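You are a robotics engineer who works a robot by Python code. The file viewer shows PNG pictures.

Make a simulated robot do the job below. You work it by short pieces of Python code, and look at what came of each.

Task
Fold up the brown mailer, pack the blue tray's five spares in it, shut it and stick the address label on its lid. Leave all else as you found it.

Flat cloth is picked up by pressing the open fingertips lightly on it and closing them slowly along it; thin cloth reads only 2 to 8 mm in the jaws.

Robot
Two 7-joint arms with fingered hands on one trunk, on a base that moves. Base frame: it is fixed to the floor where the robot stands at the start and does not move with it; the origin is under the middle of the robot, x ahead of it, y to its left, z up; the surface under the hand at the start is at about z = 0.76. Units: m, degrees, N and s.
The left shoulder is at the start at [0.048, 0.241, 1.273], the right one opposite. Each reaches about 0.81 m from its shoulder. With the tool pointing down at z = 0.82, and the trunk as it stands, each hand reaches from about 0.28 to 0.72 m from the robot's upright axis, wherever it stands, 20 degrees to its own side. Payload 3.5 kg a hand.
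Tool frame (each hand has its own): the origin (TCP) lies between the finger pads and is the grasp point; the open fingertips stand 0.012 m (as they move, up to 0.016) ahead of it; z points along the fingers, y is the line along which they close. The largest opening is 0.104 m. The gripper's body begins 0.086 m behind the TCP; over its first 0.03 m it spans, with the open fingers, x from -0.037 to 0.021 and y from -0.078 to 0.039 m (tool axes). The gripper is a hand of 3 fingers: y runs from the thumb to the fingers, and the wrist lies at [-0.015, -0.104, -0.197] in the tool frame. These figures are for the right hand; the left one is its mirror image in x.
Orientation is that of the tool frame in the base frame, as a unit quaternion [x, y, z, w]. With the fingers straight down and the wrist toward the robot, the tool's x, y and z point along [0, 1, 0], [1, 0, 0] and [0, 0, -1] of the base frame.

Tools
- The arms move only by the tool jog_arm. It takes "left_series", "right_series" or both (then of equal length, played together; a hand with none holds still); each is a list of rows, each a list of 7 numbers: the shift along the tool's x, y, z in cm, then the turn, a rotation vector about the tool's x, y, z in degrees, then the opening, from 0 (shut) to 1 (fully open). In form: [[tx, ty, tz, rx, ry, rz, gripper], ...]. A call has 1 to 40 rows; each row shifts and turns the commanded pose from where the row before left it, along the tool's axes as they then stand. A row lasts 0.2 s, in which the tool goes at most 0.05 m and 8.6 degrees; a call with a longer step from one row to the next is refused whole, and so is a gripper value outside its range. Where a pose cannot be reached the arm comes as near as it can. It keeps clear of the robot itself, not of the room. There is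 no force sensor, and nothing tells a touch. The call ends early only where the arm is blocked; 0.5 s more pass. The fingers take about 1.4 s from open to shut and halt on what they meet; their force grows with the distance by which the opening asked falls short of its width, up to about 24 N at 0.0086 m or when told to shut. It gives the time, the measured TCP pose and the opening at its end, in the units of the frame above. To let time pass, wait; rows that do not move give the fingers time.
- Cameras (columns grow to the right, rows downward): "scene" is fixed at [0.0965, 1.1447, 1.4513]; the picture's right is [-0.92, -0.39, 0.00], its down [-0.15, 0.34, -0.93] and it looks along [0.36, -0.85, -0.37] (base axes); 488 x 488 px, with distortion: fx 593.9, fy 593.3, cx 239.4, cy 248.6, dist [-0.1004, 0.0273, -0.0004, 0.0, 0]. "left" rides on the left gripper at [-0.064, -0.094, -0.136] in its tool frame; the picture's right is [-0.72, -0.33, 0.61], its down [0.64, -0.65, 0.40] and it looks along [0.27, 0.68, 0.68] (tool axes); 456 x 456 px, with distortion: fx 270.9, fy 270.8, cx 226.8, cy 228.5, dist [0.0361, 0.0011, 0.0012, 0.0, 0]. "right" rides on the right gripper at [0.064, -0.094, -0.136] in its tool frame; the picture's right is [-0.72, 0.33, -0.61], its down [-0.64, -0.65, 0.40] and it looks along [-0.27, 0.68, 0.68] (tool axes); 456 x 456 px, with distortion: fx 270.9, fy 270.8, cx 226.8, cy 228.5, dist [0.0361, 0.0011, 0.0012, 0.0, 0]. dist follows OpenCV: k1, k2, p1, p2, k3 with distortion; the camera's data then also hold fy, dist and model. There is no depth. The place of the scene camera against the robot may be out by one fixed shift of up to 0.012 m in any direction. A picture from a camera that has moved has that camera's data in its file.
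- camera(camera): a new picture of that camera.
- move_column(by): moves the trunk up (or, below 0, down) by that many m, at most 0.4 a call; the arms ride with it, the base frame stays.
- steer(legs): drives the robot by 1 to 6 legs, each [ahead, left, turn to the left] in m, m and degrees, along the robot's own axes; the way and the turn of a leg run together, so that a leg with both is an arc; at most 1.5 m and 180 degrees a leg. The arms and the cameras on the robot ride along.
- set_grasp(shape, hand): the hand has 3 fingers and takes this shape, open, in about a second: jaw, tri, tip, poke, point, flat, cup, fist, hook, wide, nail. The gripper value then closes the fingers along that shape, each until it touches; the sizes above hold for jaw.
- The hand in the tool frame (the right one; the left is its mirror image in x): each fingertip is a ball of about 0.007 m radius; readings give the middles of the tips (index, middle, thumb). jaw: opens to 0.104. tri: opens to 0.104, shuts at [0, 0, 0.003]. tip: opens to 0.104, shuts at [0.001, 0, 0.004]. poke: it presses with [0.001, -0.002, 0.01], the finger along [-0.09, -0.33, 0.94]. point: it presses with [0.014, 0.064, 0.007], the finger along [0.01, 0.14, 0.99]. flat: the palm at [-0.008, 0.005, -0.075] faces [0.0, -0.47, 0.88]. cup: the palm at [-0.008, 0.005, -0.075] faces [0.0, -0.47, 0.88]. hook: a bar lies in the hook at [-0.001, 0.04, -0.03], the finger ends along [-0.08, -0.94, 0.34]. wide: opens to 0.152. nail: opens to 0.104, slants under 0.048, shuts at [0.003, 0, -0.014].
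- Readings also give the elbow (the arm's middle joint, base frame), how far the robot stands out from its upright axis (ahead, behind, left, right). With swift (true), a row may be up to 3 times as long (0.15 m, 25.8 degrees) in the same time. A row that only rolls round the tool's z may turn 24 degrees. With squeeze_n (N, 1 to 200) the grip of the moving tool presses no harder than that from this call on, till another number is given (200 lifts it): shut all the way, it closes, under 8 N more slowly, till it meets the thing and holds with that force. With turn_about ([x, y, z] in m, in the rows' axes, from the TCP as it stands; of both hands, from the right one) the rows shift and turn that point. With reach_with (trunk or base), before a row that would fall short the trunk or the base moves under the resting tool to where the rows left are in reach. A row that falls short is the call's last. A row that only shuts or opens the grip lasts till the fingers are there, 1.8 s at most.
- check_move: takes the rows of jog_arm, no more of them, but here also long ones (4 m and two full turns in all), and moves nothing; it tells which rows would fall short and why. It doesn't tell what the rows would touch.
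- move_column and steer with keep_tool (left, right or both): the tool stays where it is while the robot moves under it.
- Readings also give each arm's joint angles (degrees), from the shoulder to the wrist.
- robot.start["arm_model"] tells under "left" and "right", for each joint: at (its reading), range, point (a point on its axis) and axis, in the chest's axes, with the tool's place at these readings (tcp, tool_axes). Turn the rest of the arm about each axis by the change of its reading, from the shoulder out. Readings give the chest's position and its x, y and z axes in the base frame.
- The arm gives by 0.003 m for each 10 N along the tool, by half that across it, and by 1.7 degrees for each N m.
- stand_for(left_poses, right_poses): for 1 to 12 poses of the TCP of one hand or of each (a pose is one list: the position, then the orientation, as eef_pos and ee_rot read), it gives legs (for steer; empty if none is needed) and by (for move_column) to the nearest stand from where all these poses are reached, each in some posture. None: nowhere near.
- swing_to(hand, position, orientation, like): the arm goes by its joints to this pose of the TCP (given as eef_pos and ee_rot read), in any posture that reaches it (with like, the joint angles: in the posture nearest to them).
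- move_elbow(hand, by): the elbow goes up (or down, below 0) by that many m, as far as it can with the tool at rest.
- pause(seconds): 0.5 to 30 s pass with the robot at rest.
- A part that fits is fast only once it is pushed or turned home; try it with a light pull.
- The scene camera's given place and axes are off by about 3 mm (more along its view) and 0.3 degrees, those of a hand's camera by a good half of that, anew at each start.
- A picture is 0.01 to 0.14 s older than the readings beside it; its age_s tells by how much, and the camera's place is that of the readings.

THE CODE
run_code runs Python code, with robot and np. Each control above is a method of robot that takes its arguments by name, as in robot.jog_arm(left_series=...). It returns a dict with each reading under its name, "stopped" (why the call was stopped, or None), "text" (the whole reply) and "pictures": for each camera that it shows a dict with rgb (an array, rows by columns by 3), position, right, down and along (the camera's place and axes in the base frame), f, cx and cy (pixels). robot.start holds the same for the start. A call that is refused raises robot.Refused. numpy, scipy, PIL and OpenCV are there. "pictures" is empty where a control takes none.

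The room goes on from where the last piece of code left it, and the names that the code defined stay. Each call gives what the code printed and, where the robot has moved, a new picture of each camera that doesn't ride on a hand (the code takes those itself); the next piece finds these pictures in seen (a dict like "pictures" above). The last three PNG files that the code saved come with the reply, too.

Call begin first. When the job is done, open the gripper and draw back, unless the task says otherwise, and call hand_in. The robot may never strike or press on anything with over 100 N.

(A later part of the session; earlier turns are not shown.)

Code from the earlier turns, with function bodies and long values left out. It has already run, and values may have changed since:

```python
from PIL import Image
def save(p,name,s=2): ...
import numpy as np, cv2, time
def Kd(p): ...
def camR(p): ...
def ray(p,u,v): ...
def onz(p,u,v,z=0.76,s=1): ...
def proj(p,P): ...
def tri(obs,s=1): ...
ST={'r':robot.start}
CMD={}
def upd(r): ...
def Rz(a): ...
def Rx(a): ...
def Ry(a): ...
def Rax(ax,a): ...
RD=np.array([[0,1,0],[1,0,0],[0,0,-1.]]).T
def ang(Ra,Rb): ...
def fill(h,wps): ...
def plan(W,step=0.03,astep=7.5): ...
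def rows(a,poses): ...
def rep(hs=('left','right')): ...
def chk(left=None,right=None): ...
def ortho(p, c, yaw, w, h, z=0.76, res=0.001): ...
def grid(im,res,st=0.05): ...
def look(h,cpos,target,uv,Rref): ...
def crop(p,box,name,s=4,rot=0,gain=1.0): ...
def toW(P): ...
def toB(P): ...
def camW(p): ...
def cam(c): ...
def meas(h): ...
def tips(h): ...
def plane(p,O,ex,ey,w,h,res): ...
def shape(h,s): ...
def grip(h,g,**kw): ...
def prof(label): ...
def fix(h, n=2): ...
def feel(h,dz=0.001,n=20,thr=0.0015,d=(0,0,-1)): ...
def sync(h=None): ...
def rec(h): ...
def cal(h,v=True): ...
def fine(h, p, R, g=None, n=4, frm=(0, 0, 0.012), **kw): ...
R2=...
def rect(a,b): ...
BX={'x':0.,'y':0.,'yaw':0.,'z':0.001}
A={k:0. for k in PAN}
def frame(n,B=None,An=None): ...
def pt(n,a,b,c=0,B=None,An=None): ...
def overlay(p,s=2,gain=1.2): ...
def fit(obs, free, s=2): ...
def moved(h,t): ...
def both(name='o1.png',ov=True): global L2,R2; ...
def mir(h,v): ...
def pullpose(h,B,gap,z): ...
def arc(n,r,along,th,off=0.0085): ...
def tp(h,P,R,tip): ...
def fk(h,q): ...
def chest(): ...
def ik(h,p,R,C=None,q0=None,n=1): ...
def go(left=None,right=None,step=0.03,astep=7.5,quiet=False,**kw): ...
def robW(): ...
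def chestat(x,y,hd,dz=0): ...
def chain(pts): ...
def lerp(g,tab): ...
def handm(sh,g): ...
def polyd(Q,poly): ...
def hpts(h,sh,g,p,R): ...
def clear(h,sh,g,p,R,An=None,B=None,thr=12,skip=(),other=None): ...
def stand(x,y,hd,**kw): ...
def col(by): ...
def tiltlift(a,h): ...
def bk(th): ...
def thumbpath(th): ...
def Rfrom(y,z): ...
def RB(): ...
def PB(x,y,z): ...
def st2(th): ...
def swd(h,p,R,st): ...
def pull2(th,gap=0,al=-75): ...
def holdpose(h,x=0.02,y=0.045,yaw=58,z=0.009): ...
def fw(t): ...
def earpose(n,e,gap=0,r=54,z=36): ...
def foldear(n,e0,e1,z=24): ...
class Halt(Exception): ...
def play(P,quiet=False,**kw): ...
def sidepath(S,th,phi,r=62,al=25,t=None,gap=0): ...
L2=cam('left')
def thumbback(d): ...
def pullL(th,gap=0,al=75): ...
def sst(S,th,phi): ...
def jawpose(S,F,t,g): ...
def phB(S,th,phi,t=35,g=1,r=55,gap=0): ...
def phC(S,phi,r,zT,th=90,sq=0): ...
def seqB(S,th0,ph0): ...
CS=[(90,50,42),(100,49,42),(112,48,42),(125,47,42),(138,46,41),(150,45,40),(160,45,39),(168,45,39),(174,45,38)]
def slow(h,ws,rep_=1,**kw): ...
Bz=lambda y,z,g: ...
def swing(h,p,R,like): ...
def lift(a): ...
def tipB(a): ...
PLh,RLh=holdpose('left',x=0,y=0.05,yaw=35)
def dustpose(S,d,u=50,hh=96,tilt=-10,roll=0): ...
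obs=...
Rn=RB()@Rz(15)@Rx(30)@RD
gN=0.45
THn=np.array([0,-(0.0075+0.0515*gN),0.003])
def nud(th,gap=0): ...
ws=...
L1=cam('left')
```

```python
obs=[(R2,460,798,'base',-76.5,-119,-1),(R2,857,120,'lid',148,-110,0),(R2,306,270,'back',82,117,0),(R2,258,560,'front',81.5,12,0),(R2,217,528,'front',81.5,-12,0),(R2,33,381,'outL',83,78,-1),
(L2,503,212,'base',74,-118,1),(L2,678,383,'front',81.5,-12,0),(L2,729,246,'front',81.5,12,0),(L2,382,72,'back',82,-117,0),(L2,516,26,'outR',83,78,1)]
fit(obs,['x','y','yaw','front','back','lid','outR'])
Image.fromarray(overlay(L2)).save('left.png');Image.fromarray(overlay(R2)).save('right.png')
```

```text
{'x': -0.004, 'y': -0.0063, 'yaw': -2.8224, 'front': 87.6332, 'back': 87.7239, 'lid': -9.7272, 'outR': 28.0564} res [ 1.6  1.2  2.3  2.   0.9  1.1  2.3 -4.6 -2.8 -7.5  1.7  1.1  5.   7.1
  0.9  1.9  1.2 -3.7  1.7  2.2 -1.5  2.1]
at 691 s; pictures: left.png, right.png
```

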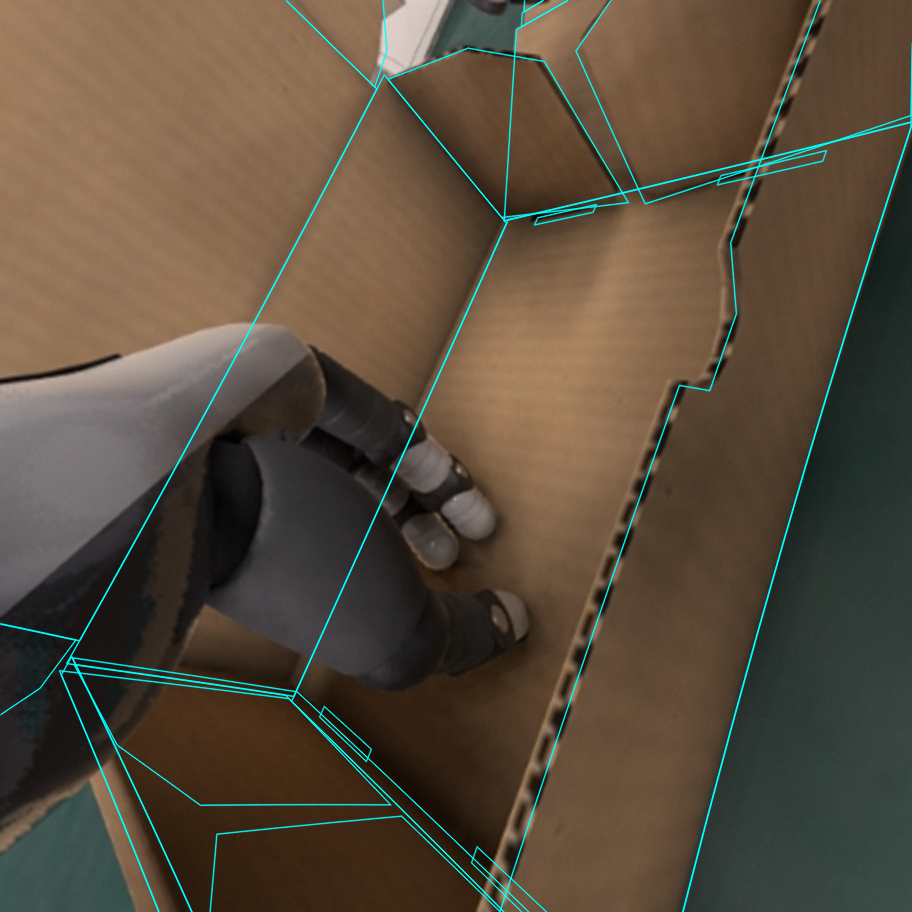

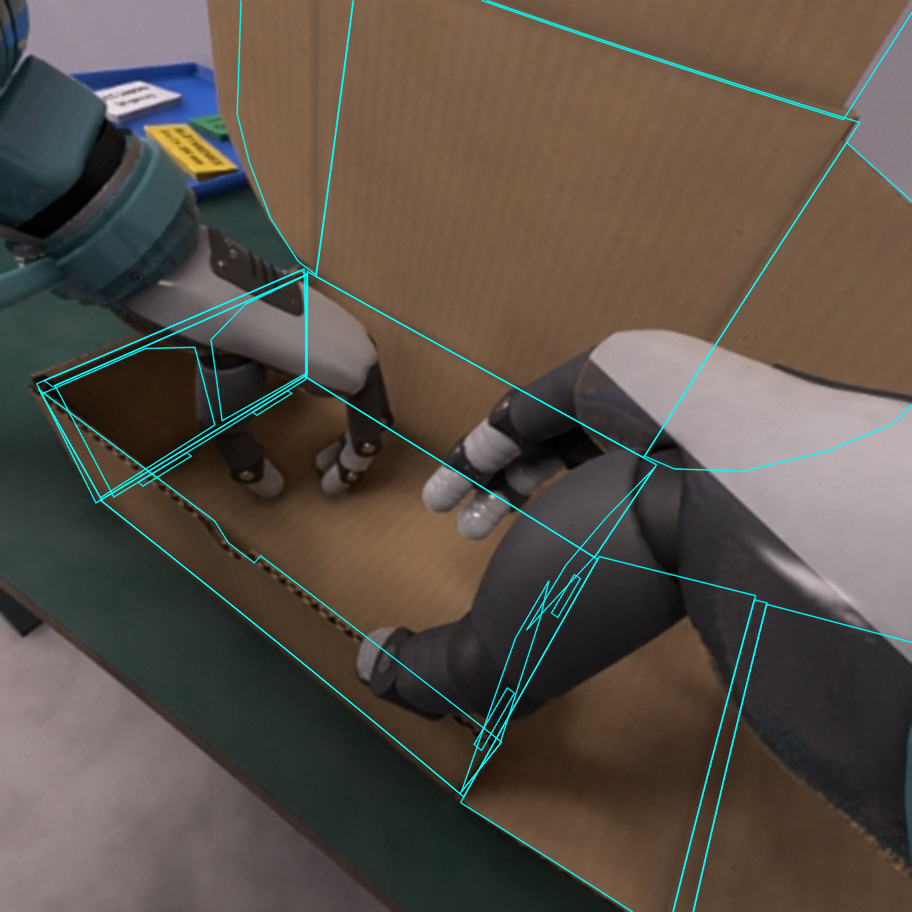

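```python
A.update(lid=-1,outR=27.5,strR=1,inR=1); BX['y']=-0.0075
w1=sidepath('R',24,2,r=118,gap=4)[0]; w2=sidepath('R',25,2,r=62,gap=3)[0]
pre=[(np.array([-0.05,-0.15,0.16]),RB()@Rz(40)@Rx(10)@RD),(w1[0]+[0,-0.02,0.09],w1[1])]
for w in pre: print(np.round(w[0],3),clear('right','jaw',0.45,w[0],w[1],thr=20,other=('jaw',0.2,PLh,RLh)))
for w in [w1,w2]: print(np.round(w[0],3),clear('right','nail',0.45,w[0],w[1],thr=15))
SA=[(30,8),(40,11),(50,12),(60,13),(70,14),(80,15),(88,15),(90,25),(90.5,35),(91,46),(91,57)]
wr=[sidepath('R',*a) for a in SA]
for (w,An),a in zip(wr,SA): print(a,np.round(w[0],3),clear('right','nail',0.45,*w,An=An,thr=10,other=('jaw',0.2,PLh,RLh)))
r=chk(right=pre+[w1,w2]+[w for w,_ in wr])
```

```text
[-0.05 -0.15  0.16] 
[-0.036 -0.303  0.166] 
[-0.036 -0.283  0.076] index/inR:15
[-0.034 -0.231  0.055] middle/inR:8 thumb/inR:9
(30, 8) [-0.034 -0.221  0.075] thumb/inR:0
(40, 11) [-0.034 -0.204  0.098] thumb/inR:0
(50, 12) [-0.034 -0.183  0.116] thumb/inR:0
(60, 13) [-0.034 -0.16   0.13 ] thumb/inR:0
(70, 14) [-0.033 -0.135  0.14 ] thumb/inR:0
(80, 15) [-0.032 -0.108  0.145] thumb/inR:0 middle/inR:9
(88, 15) [-0.031 -0.087  0.145] thumb/inR:0 middle/inR:8
(90, 25) [-0.03  -0.071  0.142] thumb/inR:0 middle/inR:8
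(90.5, 35) [-0.029 -0.06   0.136] thumb/inR:0 middle/inR:8
(91, 46) [-0.029 -0.048  0.128] thumb/inR:0
(91, 57) [-0.028 -0.039  0.119] thumb/inR:0
every row is in reach
right fingertips at the last pose, as now bent (base frame): [[0.522, -0.259, 0.881], [0.538, -0.264, 0.881], [0.508, -0.319, 0.872]]
at 691 s; pictures: scene
```

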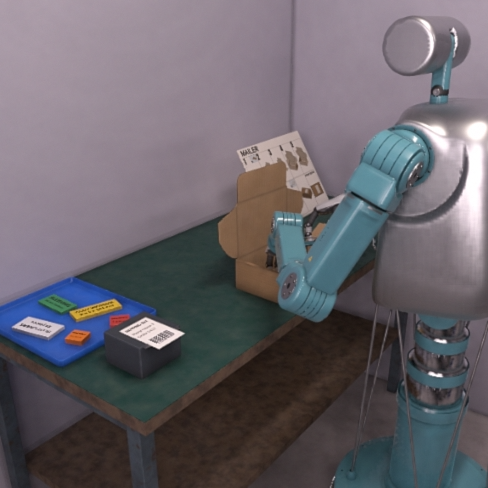

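```python
go(right=pre)
shape('right','nail'); grip('right',0.45,squeeze_n=200)
go(right=[w1]); go(right=[w2],step=0.015)
go(right=[w for w,_ in wr[:6]],step=0.012)
A.update(wr[5][1]); rep(); both()
```

```text
right t 693.7 pos [-0.0379 -0.3002  0.1666] err mm [-1.5  2.8  0.8] aerr 0.3 w 0.0466 q [52.4, 82.4, -64.1, 103.6, 144.4, -53.1, -89.3]
right t 698.2 pos [-0.035  -0.2791  0.0747] err mm [ 1.4  3.9 -1.1] aerr 0.2 w 0.0485 q [47.9, 72.3, -70.7, 95.0, 144.3, -47.4, -99.8]
right t 699.5 pos [-0.0327 -0.229   0.0564] err mm [1.3 2.3 1.8] aerr 0.3 w 0.0485 q [50.3, 67.2, -75.4, 98.0, 140.0, -39.4, -95.2]
right t 703.3 pos [-0.0317 -0.1078  0.1451] err mm [0.1 0.6 0.3] aerr 0.5 w 0.0484 q [73.7, 56.2, -85.6, 114.3, 107.0, -37.0, -46.2]
left t 703.3 pos [-0.0003  0.0379  0.0157] err mm [ 1.2 -0.5  6.7] aerr 0.2 w 0.0214 q [27.2, 21.3, -46.8, 107.6, 21.6, -67.8, 12.6]
right t 703.3 pos [-0.0317 -0.1078  0.1451] err mm [0.1 0.6 0.3] aerr 0.5 w 0.0484 q [73.7, 56.2, -85.6, 114.3, 107.0, -37.0, -46.2]
at 703 s; pictures: scene, left.png, right.png
```

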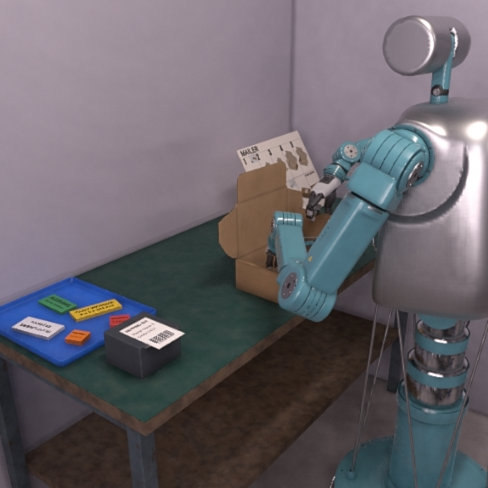

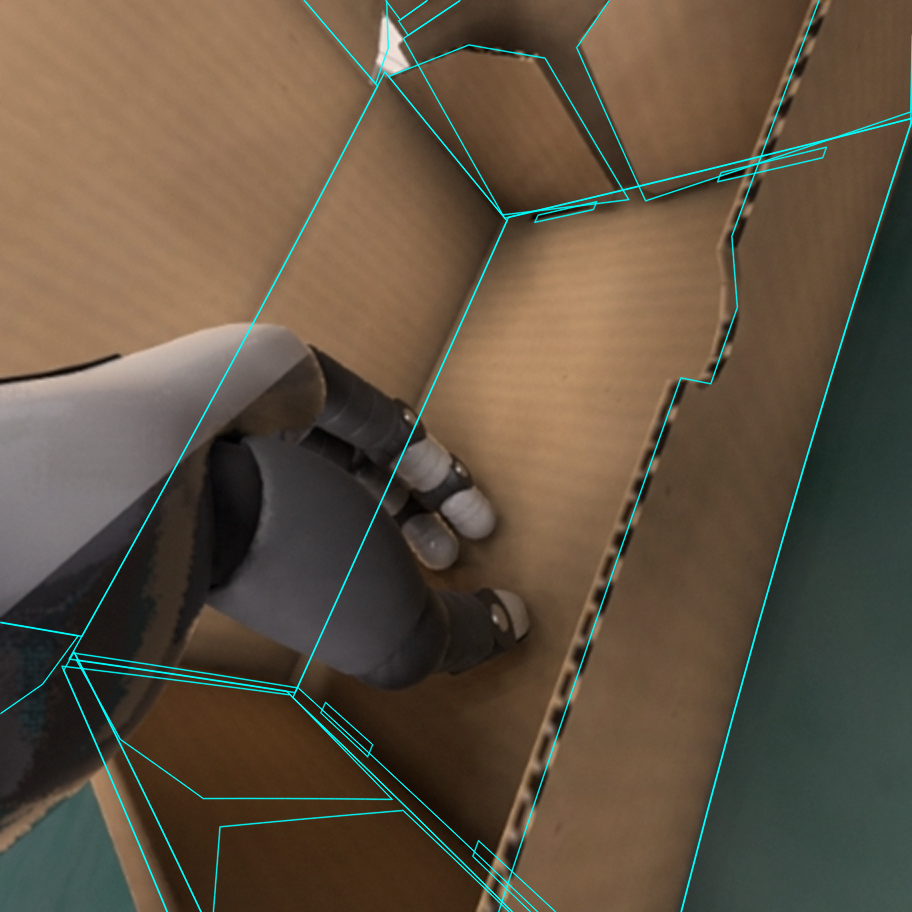

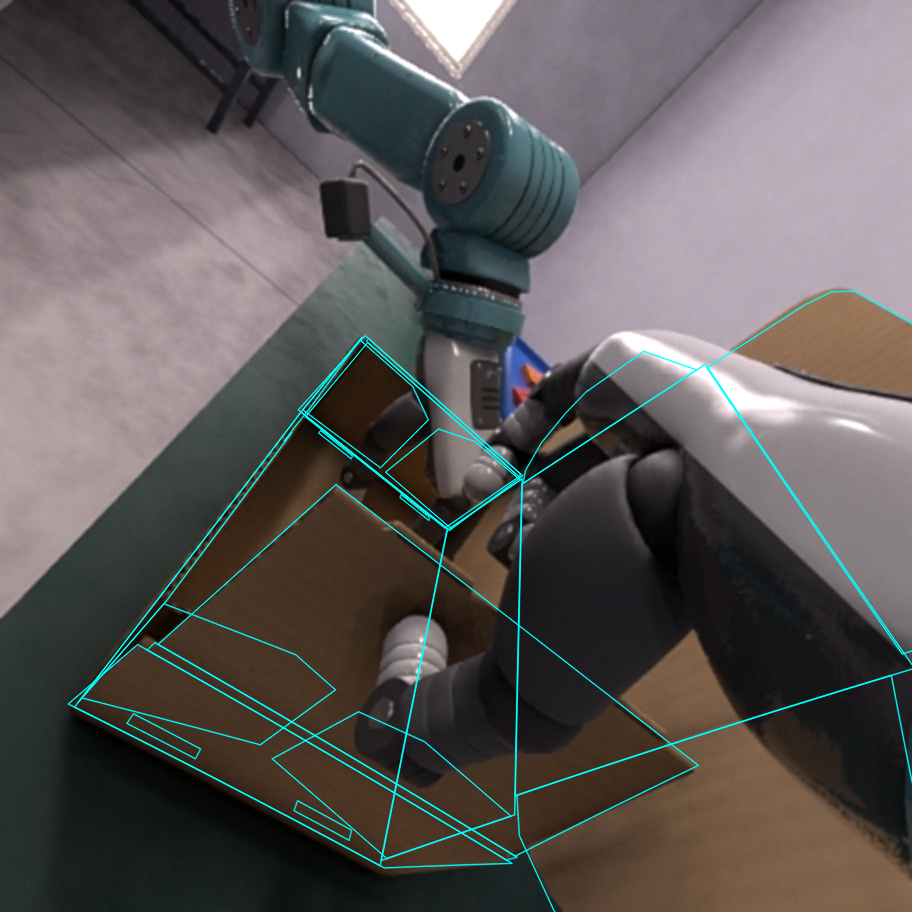

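```python
go(right=[w for w,_ in wr[6:]],step=0.008)
A.update(wr[-1][1]); both()
Image.fromarray(overlay(R2)).save('r1.png')
SB=[(90,40),(90,25),(85,18),(70,16),(55,15),(42,15)]
go(right=[sidepath('R',*a)[0] for a in SB],step=0.012)
w=CMD['right']
go(right=[(w[0]+[0,-0.02,0.03],w[1]),(w[0]+[0,-0.025,0.07],w[1])])
A.update(sst('R',44,38)); rep(); both()
```

```text
right t 706.3 pos [-0.0281 -0.0383  0.1211] err mm [0.4 1.1 2.1] aerr 0.1 w 0.0465 q [79.0, 40.9, -93.2, 110.4, 87.8, -36.6, -23.0]
right t 710.2 pos [-0.0328 -0.1959  0.1067] err mm [1.4 0.8 2.3] aerr 0.2 w 0.046 q [59.5, 67.3, -77.6, 107.3, 127.0, -39.3, -76.0]
right t 711.5 pos [-0.0342 -0.2199  0.1756] err mm [-0.   1.8  1.2] aerr 0.3 w 0.046 q [67.6, 74.5, -75.4, 112.5, 129.9, -46.1, -70.1]
left t 711.5 pos [-0.0005  0.038   0.0156] err mm [ 0.9 -0.4  6.6] aerr 0.2 w 0.0217 q [27.3, 21.3, -46.8, 108.0, 21.6, -68.1, 12.7]
right t 711.5 pos [-0.0342 -0.2199  0.1756] err mm [-0.   1.8  1.2] aerr 0.3 w 0.046 q [67.6, 74.5, -75.4, 112.5, 129.9, -46.1, -70.1]
at 712 s; pictures: scene, r1.png, left.png, right.png
```

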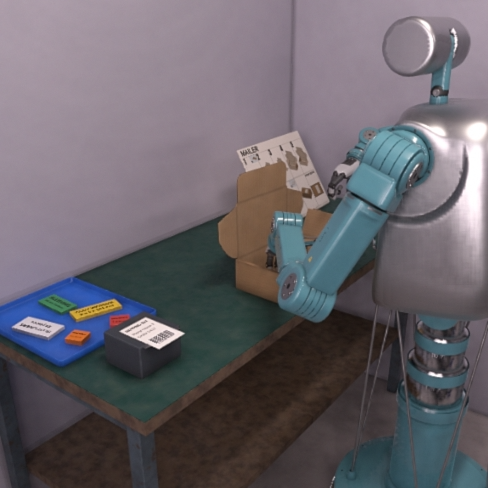

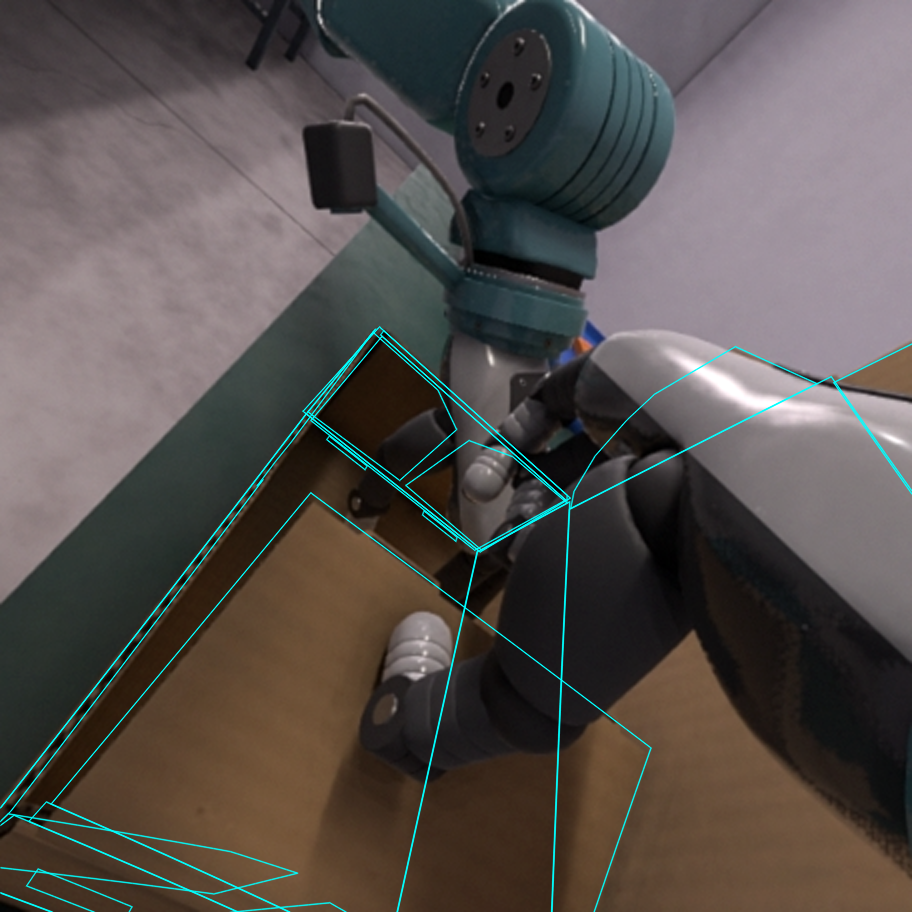

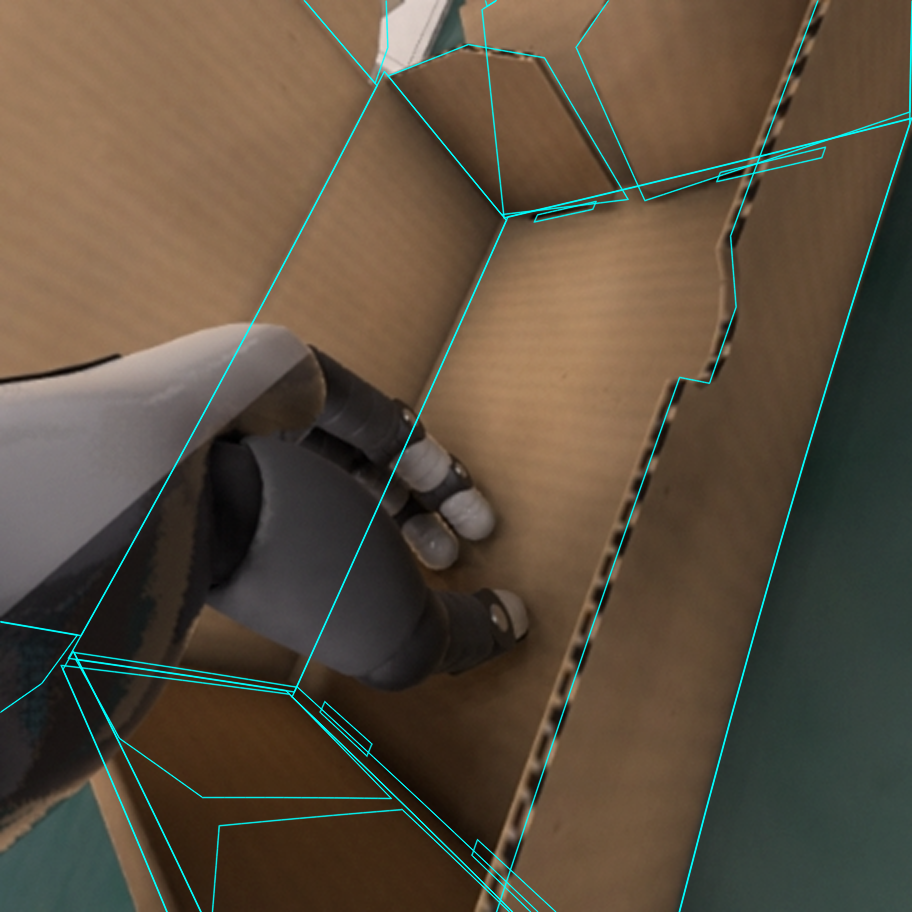

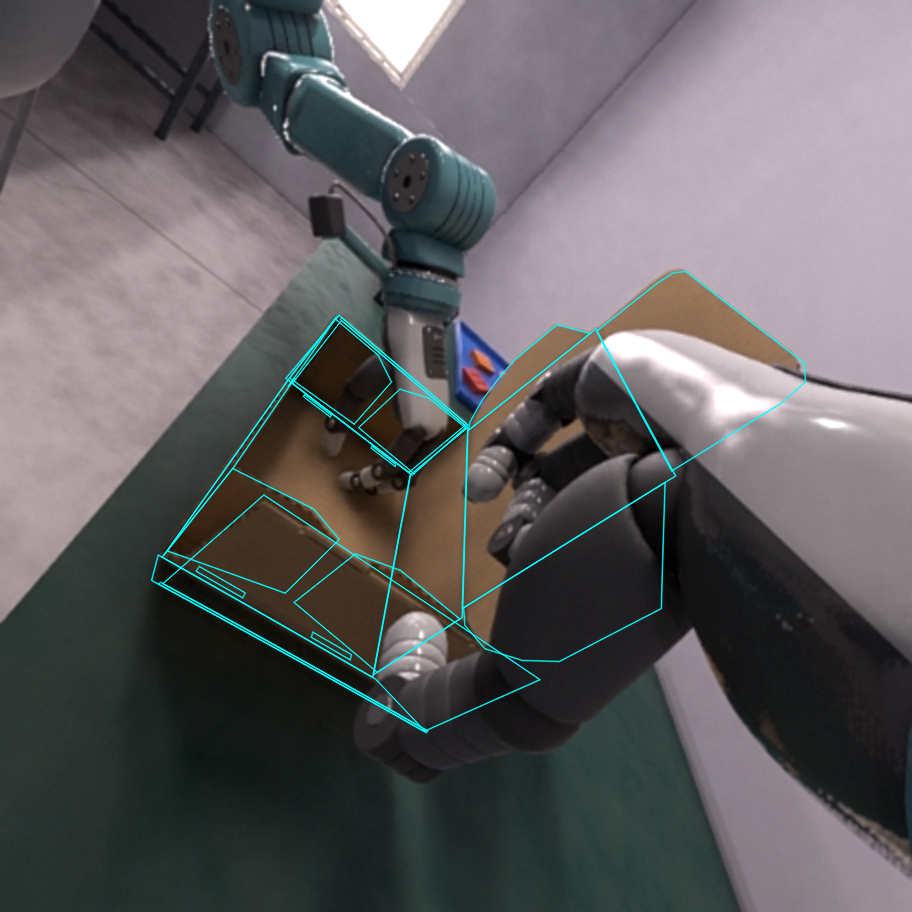

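```python
SBq=seqB('R',44,38); SCq=[phC('R',*a) for a in CS]
w0=SBq[0][0]
pre=[(CMD['right'][0]+[0,-0.04,0.0],w0[1],1),(w0[0]+[0,-0.02,0.05],w0[1],1)]
for w in pre: print(np.round(w[0],3),clear('right','jaw',1,w[0],w[1],thr=20))
for w,An in SBq: print(np.round(w[0],3),round(w[2],2),clear('right','jaw',w[2],w[0],w[1],An=An,thr=10,other=('jaw',0.2,PLh,RLh)))
for w,An,t in SCq: print(np.round(w[0],3),round(w[2],2),round(t),clear('right','jaw',w[2],w[0],w[1],An=An,thr=6,other=('jaw',0.2,PLh,RLh)))
r=chk(right=pre+[w for w,_ in SBq]+[w for w,_,_ in SCq])
```

```text
[-0.034 -0.262  0.174] 
[-0.025 -0.293  0.134] 
[-0.025 -0.273  0.084] 1 
[-0.024 -0.255  0.086] 1 middle/inR:0 index/inR:1
[-0.022 -0.217  0.103] 1 index/inR:1 middle/inR:1
[-0.02  -0.179  0.108] 1 index/inR:1 middle/inR:1
[-0.019 -0.144  0.103] 1 index/inR:1 middle/inR:1
[-0.018 -0.13   0.094] 1 index/inR:1 middle/inR:1
[-0.018 -0.119  0.085] 0.88 index/inR:1 middle/inR:1
[-0.017 -0.111  0.079] 0.75 index/inR:1 middle/inR:1
[-0.017 -0.106  0.073] 0.67 41 index/inR:1 middle/inR:1 thumb/outR:2
[-0.017 -0.106  0.069] 0.62 35 index/inR:1 middle/inR:1 thumb/outR:2
[-0.017 -0.106  0.064] 0.55 29 index/inR:1 middle/inR:1 thumb/outR:1
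[-0.017 -0.108  0.059] 0.47 23 index/inR:1 middle/inR:1 thumb/outR:1
[-0.017 -0.11   0.054] 0.39 17 index/inR:1 middle/inR:1 thumb/outR:1
[-0.017 -0.114  0.05 ] 0.31 13 index/inR:1 middle/inR:1 thumb/outR:1
[-0.017 -0.116  0.047] 0.24 9 index/inR:1 middle/inR:1 thumb/outR:1
[-0.018 -0.119  0.045] 0.18 4 index/earFR:1 index/inR:1 middle/inR:1 thumb/outR:1 middle/earBR:2 middle/earFR:3
[-0.018 -0.121  0.044] 0.14 3 index/earFR:-4 middle/earBR:-2 index/inR:1 middle/earFR:1 middle/inR:1 thumb/outR:1
every row is in reach
right fingertips at the last pose, as now bent (base frame): [[0.517, -0.342, 0.82], [0.516, -0.379, 0.852], [0.499, -0.401, 0.817]]
at 712 s; pictures: scene
```

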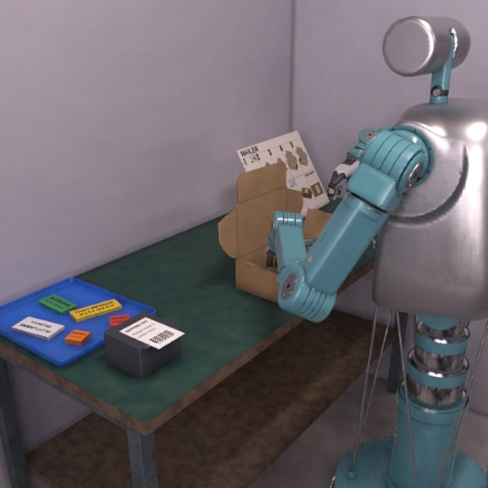

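```python
go(right=[(pre[0][0],pre[0][1])])
shape('right','jaw')
go(right=[pre[1],SBq[0][0]])
go(right=[w for w,_ in SBq[1:6]],step=0.009)
slow('right',[w for w,_ in SBq[6:]],2)
A.update(SBq[-1][1]); rep(); both()
```

```text
right t 712.5 pos [-0.0314 -0.2614  0.1737] err mm [ 2.8  0.3 -0.7] aerr 0.2 w 0.046 q [56.4, 74.1, -69.2, 95.6, 156.0, -61.8, -101.4]
right t 714.8 pos [-0.0247 -0.2708  0.0851] err mm [0.4 1.8 1.1] aerr 0.2 w 0.1025 q [40.5, 62.5, -57.0, 79.6, 148.7, -67.9, -108.5]
right t 719.0 pos [-0.0165 -0.1294  0.0954] err mm [1.6 0.9 1.6] aerr 0.3 w 0.103 q [44.3, 52.5, -61.8, 94.1, 137.2, -47.5, -93.1]
right t 720.7 pos [-0.016  -0.113   0.0789] err mm [ 1.1 -1.9  0.3] aerr 0.5 w 0.0414 q [41.8, 48.5, -61.3, 89.8, 140.4, -47.9, -99.2]
left t 720.7 pos [-0.0004  0.0366  0.016 ] err mm [ 1.1 -1.8  7. ] aerr 0.2 w 0.0228 q [27.2, 21.2, -46.9, 107.7, 21.6, -67.7, 12.7]
right t 720.7 pos [-0.016  -0.113   0.0789] err mm [ 1.1 -1.9  0.3] aerr 0.5 w 0.0414 q [41.8, 48.5, -61.3, 89.8, 140.4, -47.9, -99.2]
at 721 s; pictures: scene, left.png, right.png
```

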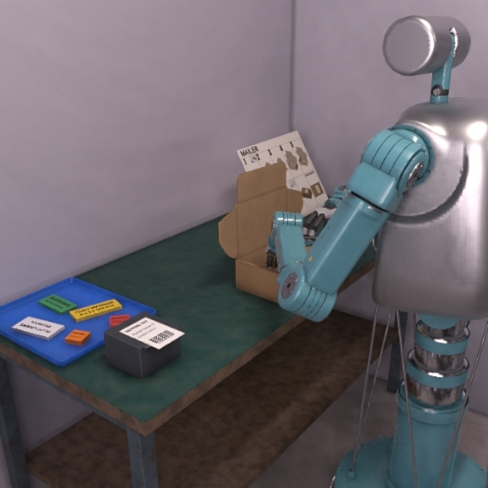

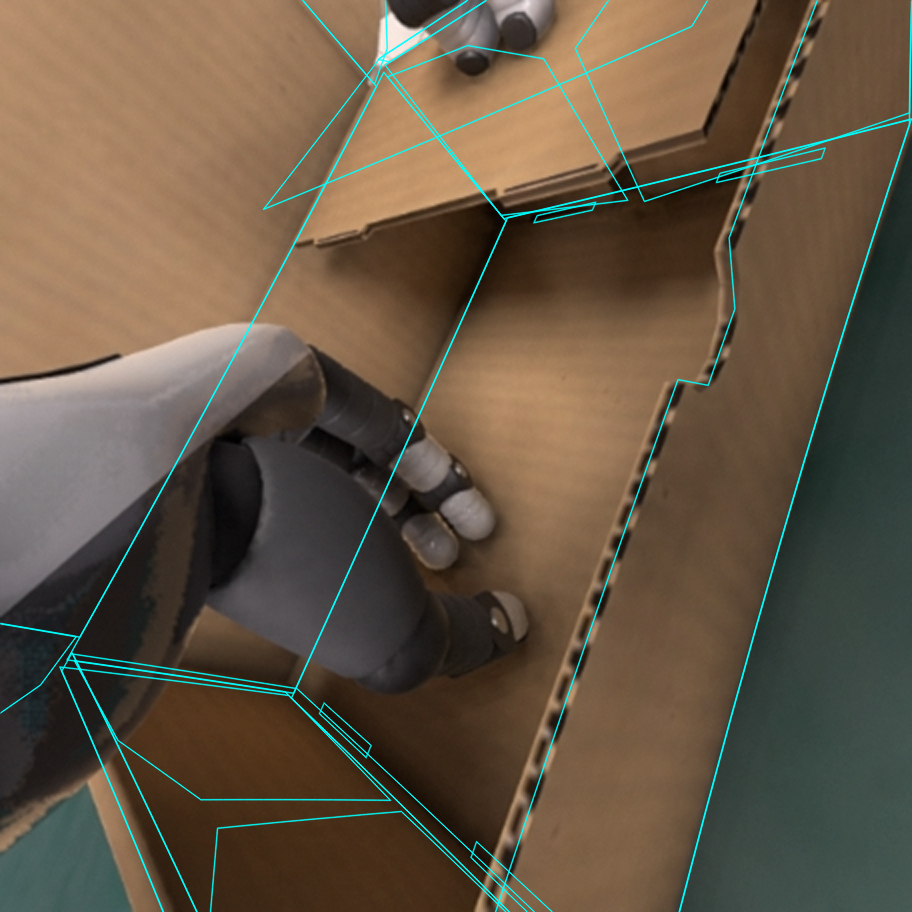

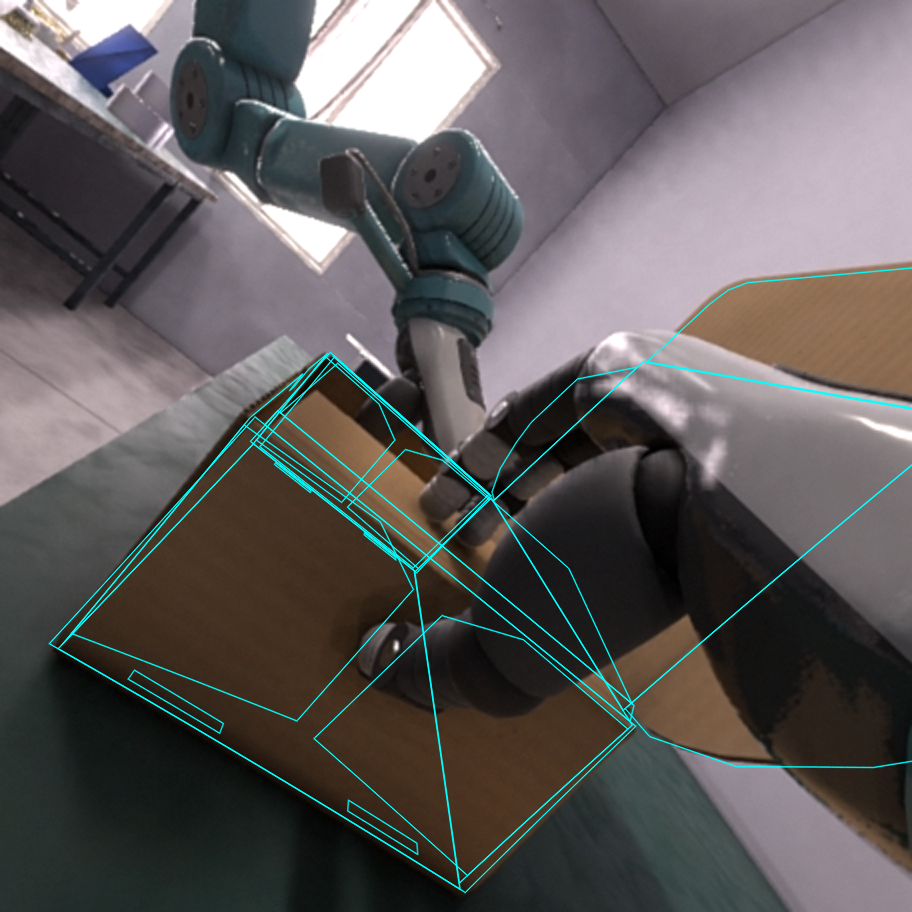

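```python
print(CMD['right'][2]); upd(robot.pause(seconds=0.5)); rep(['right'])
T=tips('right'); print((T-PB(0,0,0))@RB()*1000)
print(ST['r']['text'])
both()
fit([(L2,296,245,'inR',80,71,0),(L2,706,133,'inR',80,-71,0),(R2,250,420,'outR',83,-78,0)],['outR','inR'])
print(A)
```

```text
0.75
right t 721.5 pos [-0.0157 -0.1111  0.078 ] err mm [ 1.5 -0.  -0.6] aerr 0.5 w 0.0427 q [41.6, 48.4, -61.1, 89.8, 140.7, -48.0, -99.5]
[[ -12.406   -80.0958   91.6871]
 [   4.7762  -81.372    93.7921]
 [  -6.4303 -124.4956   57.1755]]
time: 721.5
left_eef_pos: [0.5636, -0.2232, 0.7763]
left_ee_rot: [0.949, 0.314, 0.0, 0.002]
left_width: 0.0214
left_shape: jaw
left_fingertips: [[-0.0057, 0.0164, 0.0031], [0.0104, 0.0183, 0.0043], [-0.0009, -0.0185, 0.0026]]
left_joint angles: [27.2, 21.3, -46.8, 107.7, 21.6, -67.8, 12.7]
left_elbow: [0.3817, 0.1183, 0.9276]
right_eef_pos: [0.5129, -0.363, 0.838]
right_ee_rot: [0.141, 0.932, 0.33, 0.052]
right_width: 0.0427
right_shape: jaw
right_fingertips: [[0.006, 0.0272, 0.0044], [-0.0112, 0.0276, 0.0021], [-0.0002, -0.029, 0.0033]]
right_joint angles: [41.6, 48.4, -61.1, 89.8, 140.7, -48.0, -99.5]
right_elbow: [0.2145, -0.6475, 1.0207]
trunk travel left (down, up): [-0.29, 0.464]
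robot x, y, heading: [0.1293, -0.1622, -13.9]
stands out: [0.494, 0.24, 0.4, 0.525]
chest position: [0.1746, -0.1737, 1.1951]
chest axes: [[0.9616, -0.2391, -0.1349], [0.2413, 0.9704, 0.0003], [0.1309, -0.0328, 0.9909]]
{'outR': 92.4843, 'inR': 48.5504} res [-2.8  3.7  4.8 -1.9  6.3 -4.3]
{'base': 0.0, 'front': np.float64(87.63324324164165), 'back': np.float64(87.72394475531671), 'lid': -1, 'tuck': 0.0, 'dustL': 0.0, 'dustR': np.float64(2.0191472490193485), 'earBL': 90, 'earBR': 99, 'earFL': 90, 'earFR': np.float64(101.04076694658242), 'outL': 90, 'outR': np.float64(92.48431712512463), 'strL': 90.0, 'strR': 41.0, 'inL': 90.0, 'inR': np.float64(48.55040673118874)}
at 721 s; pictures: scene, left.png, right.png
```

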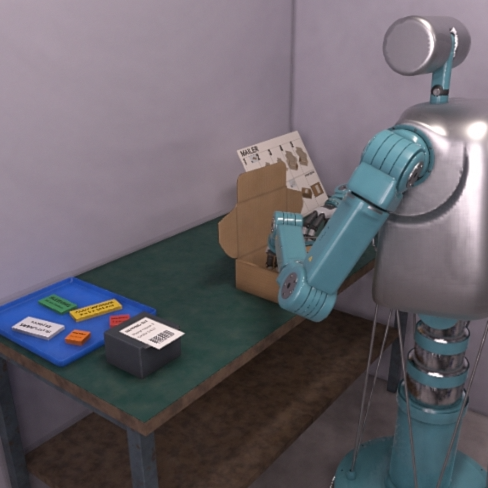

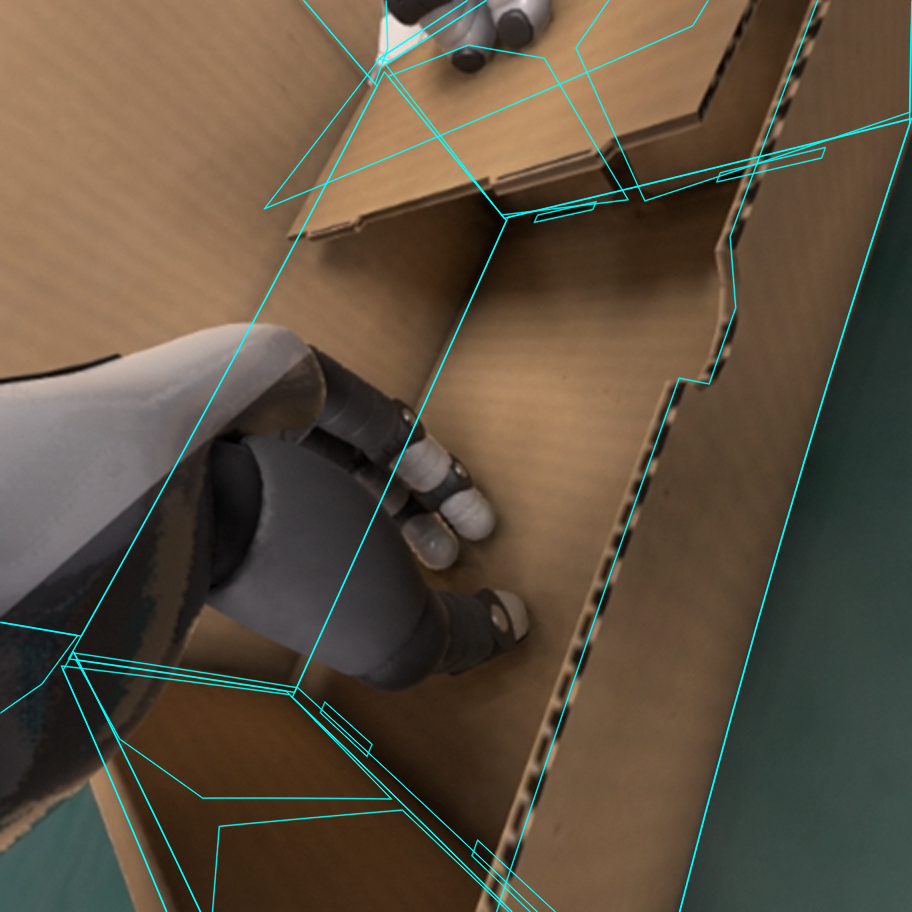

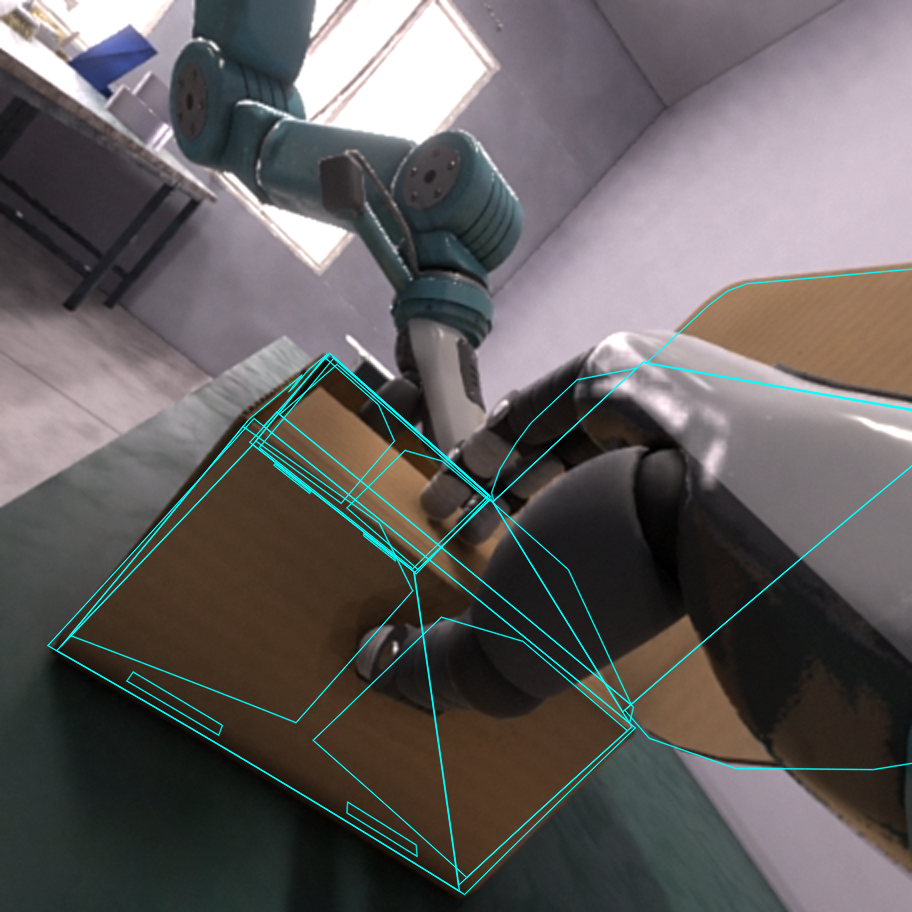

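```python
CS2=[(95,36,56),(103,36,55),(113,37,54),(125,38,52),(138,39,50),(150,40,47),(160,41,45),(168,42,43)]
SCq=[phC('R',*a) for a in CS2]
print(CMD['right'][0])
for w,An,t in SCq: print(np.round(w[0],3),round(w[2],2),round(t),clear('right','jaw',w[2],w[0],w[1],An=An,thr=6,other=('jaw',0.2,PLh,RLh)))
slow('right',[w for w,_,_ in SCq[:4]],2)
A.update(SCq[3][1]); rep(['right']); T=tips('right'); print((T-PB(0,0,0))@RB()*1000); both()
```

```text
[-0.0171 -0.1111  0.0786]
[-0.017 -0.112  0.078] 0.46 36 index/inR:1 middle/inR:1 thumb/outR:1
[-0.017 -0.112  0.075] 0.44 32 index/inR:1 middle/inR:1 thumb/outR:1
[-0.017 -0.111  0.072] 0.42 27 index/inR:1 middle/inR:1 thumb/outR:1
[-0.017 -0.111  0.066] 0.39 21 index/inR:1 middle/inR:1 thumb/outR:1
[-0.017 -0.113  0.061] 0.33 14 index/inR:1 middle/inR:1 thumb/outR:1
[-0.017 -0.115  0.056] 0.28 10 index/inR:1 middle/inR:1 thumb/outR:1
[-0.017 -0.117  0.052] 0.22 5 index/inR:1 middle/inR:1 thumb/outR:1 index/earFR:5
[-0.018 -0.119  0.049] 0.18 2 index/earFR:0 index/inR:1 middle/earBR:1 middle/inR:1 thumb/outR:1 middle/earFR:3
right t 724.3 pos [-0.0156 -0.1108  0.0683] err mm [1.6 0.6 2. ] aerr 0.3 w 0.039 q [57.5, 50.5, -77.4, 98.8, 118.3, -38.5, -72.5]
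right t 724.3 pos [-0.0156 -0.1108  0.0683] err mm [1.6 0.6 2. ] aerr 0.3 w 0.039 q [57.5, 50.5, -77.4, 98.8, 118.3, -38.5, -72.5]
[[ -12.8903  -78.3032   73.7877]
 [   3.8044  -76.0698   74.5086]
 [  -5.9576 -126.6478   55.7961]]
at 724 s; pictures: scene, left.png, right.png
```

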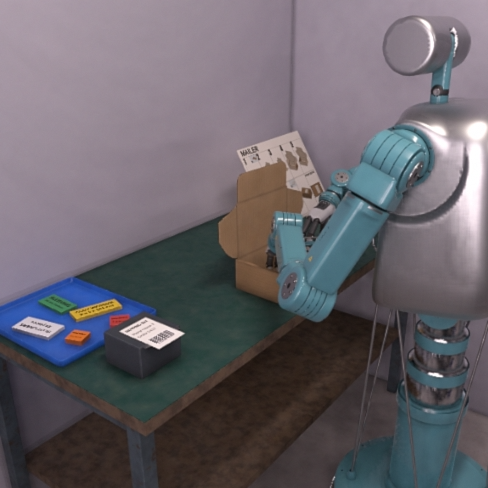

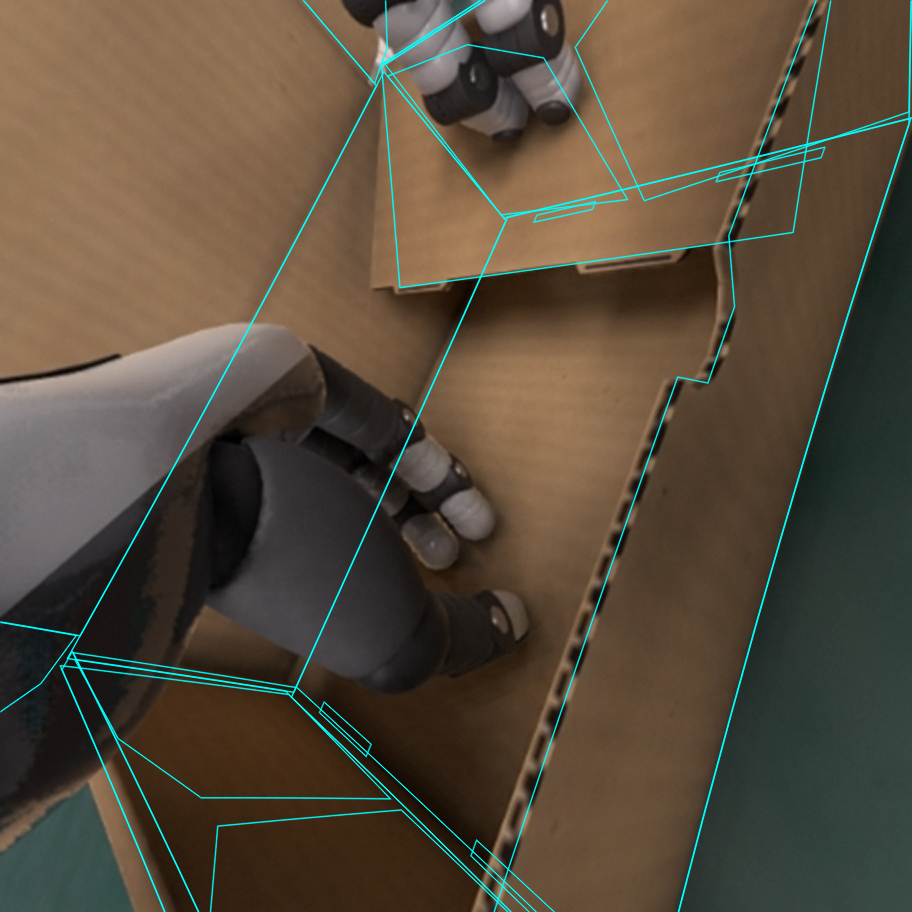

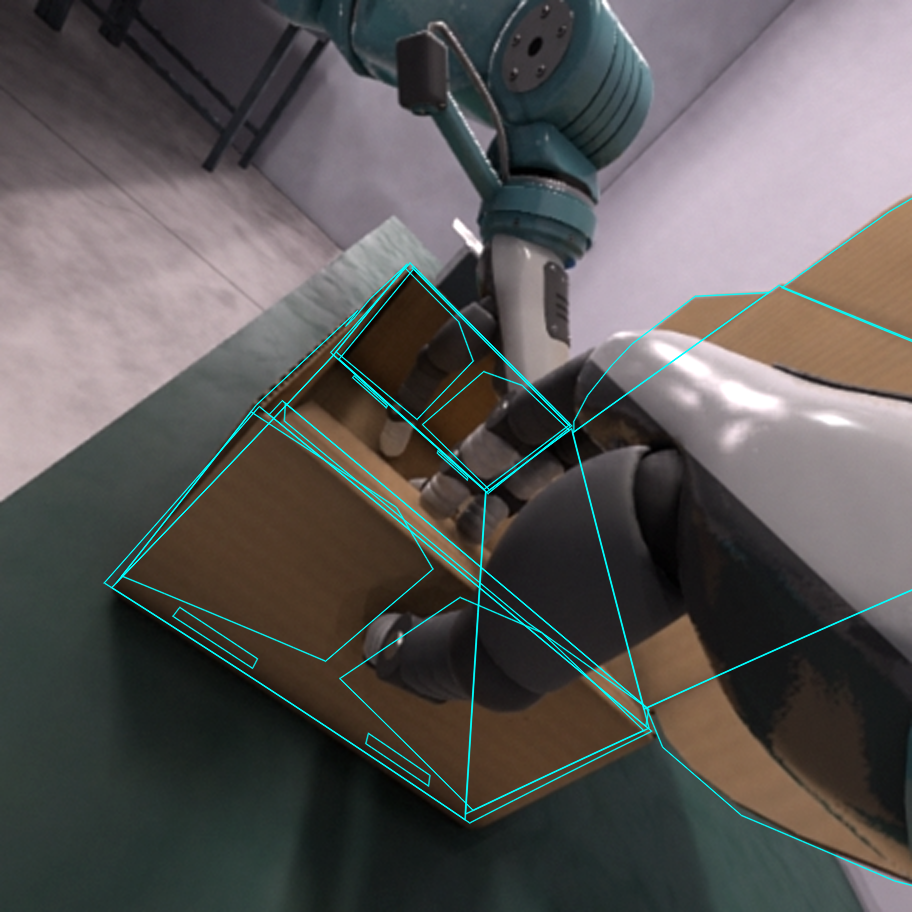

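```python
slow('right',[w for w,_,_ in SCq[4:]],2)
A.update(SCq[-1][1]); rep(['right']); T=tips('right'); print((T-PB(0,0,0))@RB()*1000); both(ov=False)
```

```text
right t 727.3 pos [-0.0184 -0.1181  0.0541] err mm [-0.8  1.1  5.4] aerr 0.3 w 0.0231 q [71.8, 46.2, -91.9, 102.4, 93.4, -41.2, -41.9]
right t 727.3 pos [-0.0184 -0.1181  0.0541] err mm [-0.8  1.1  5.4] aerr 0.3 w 0.0231 q [71.8, 46.2, -91.9, 102.4, 93.4, -41.2, -41.9]
[[ -15.2101  -95.2521   50.9379]
 [   2.1963  -94.1412   53.2882]
 [  -9.2791 -126.2365   51.5871]]
at 727 s; pictures: scene, left.png, right.png
```

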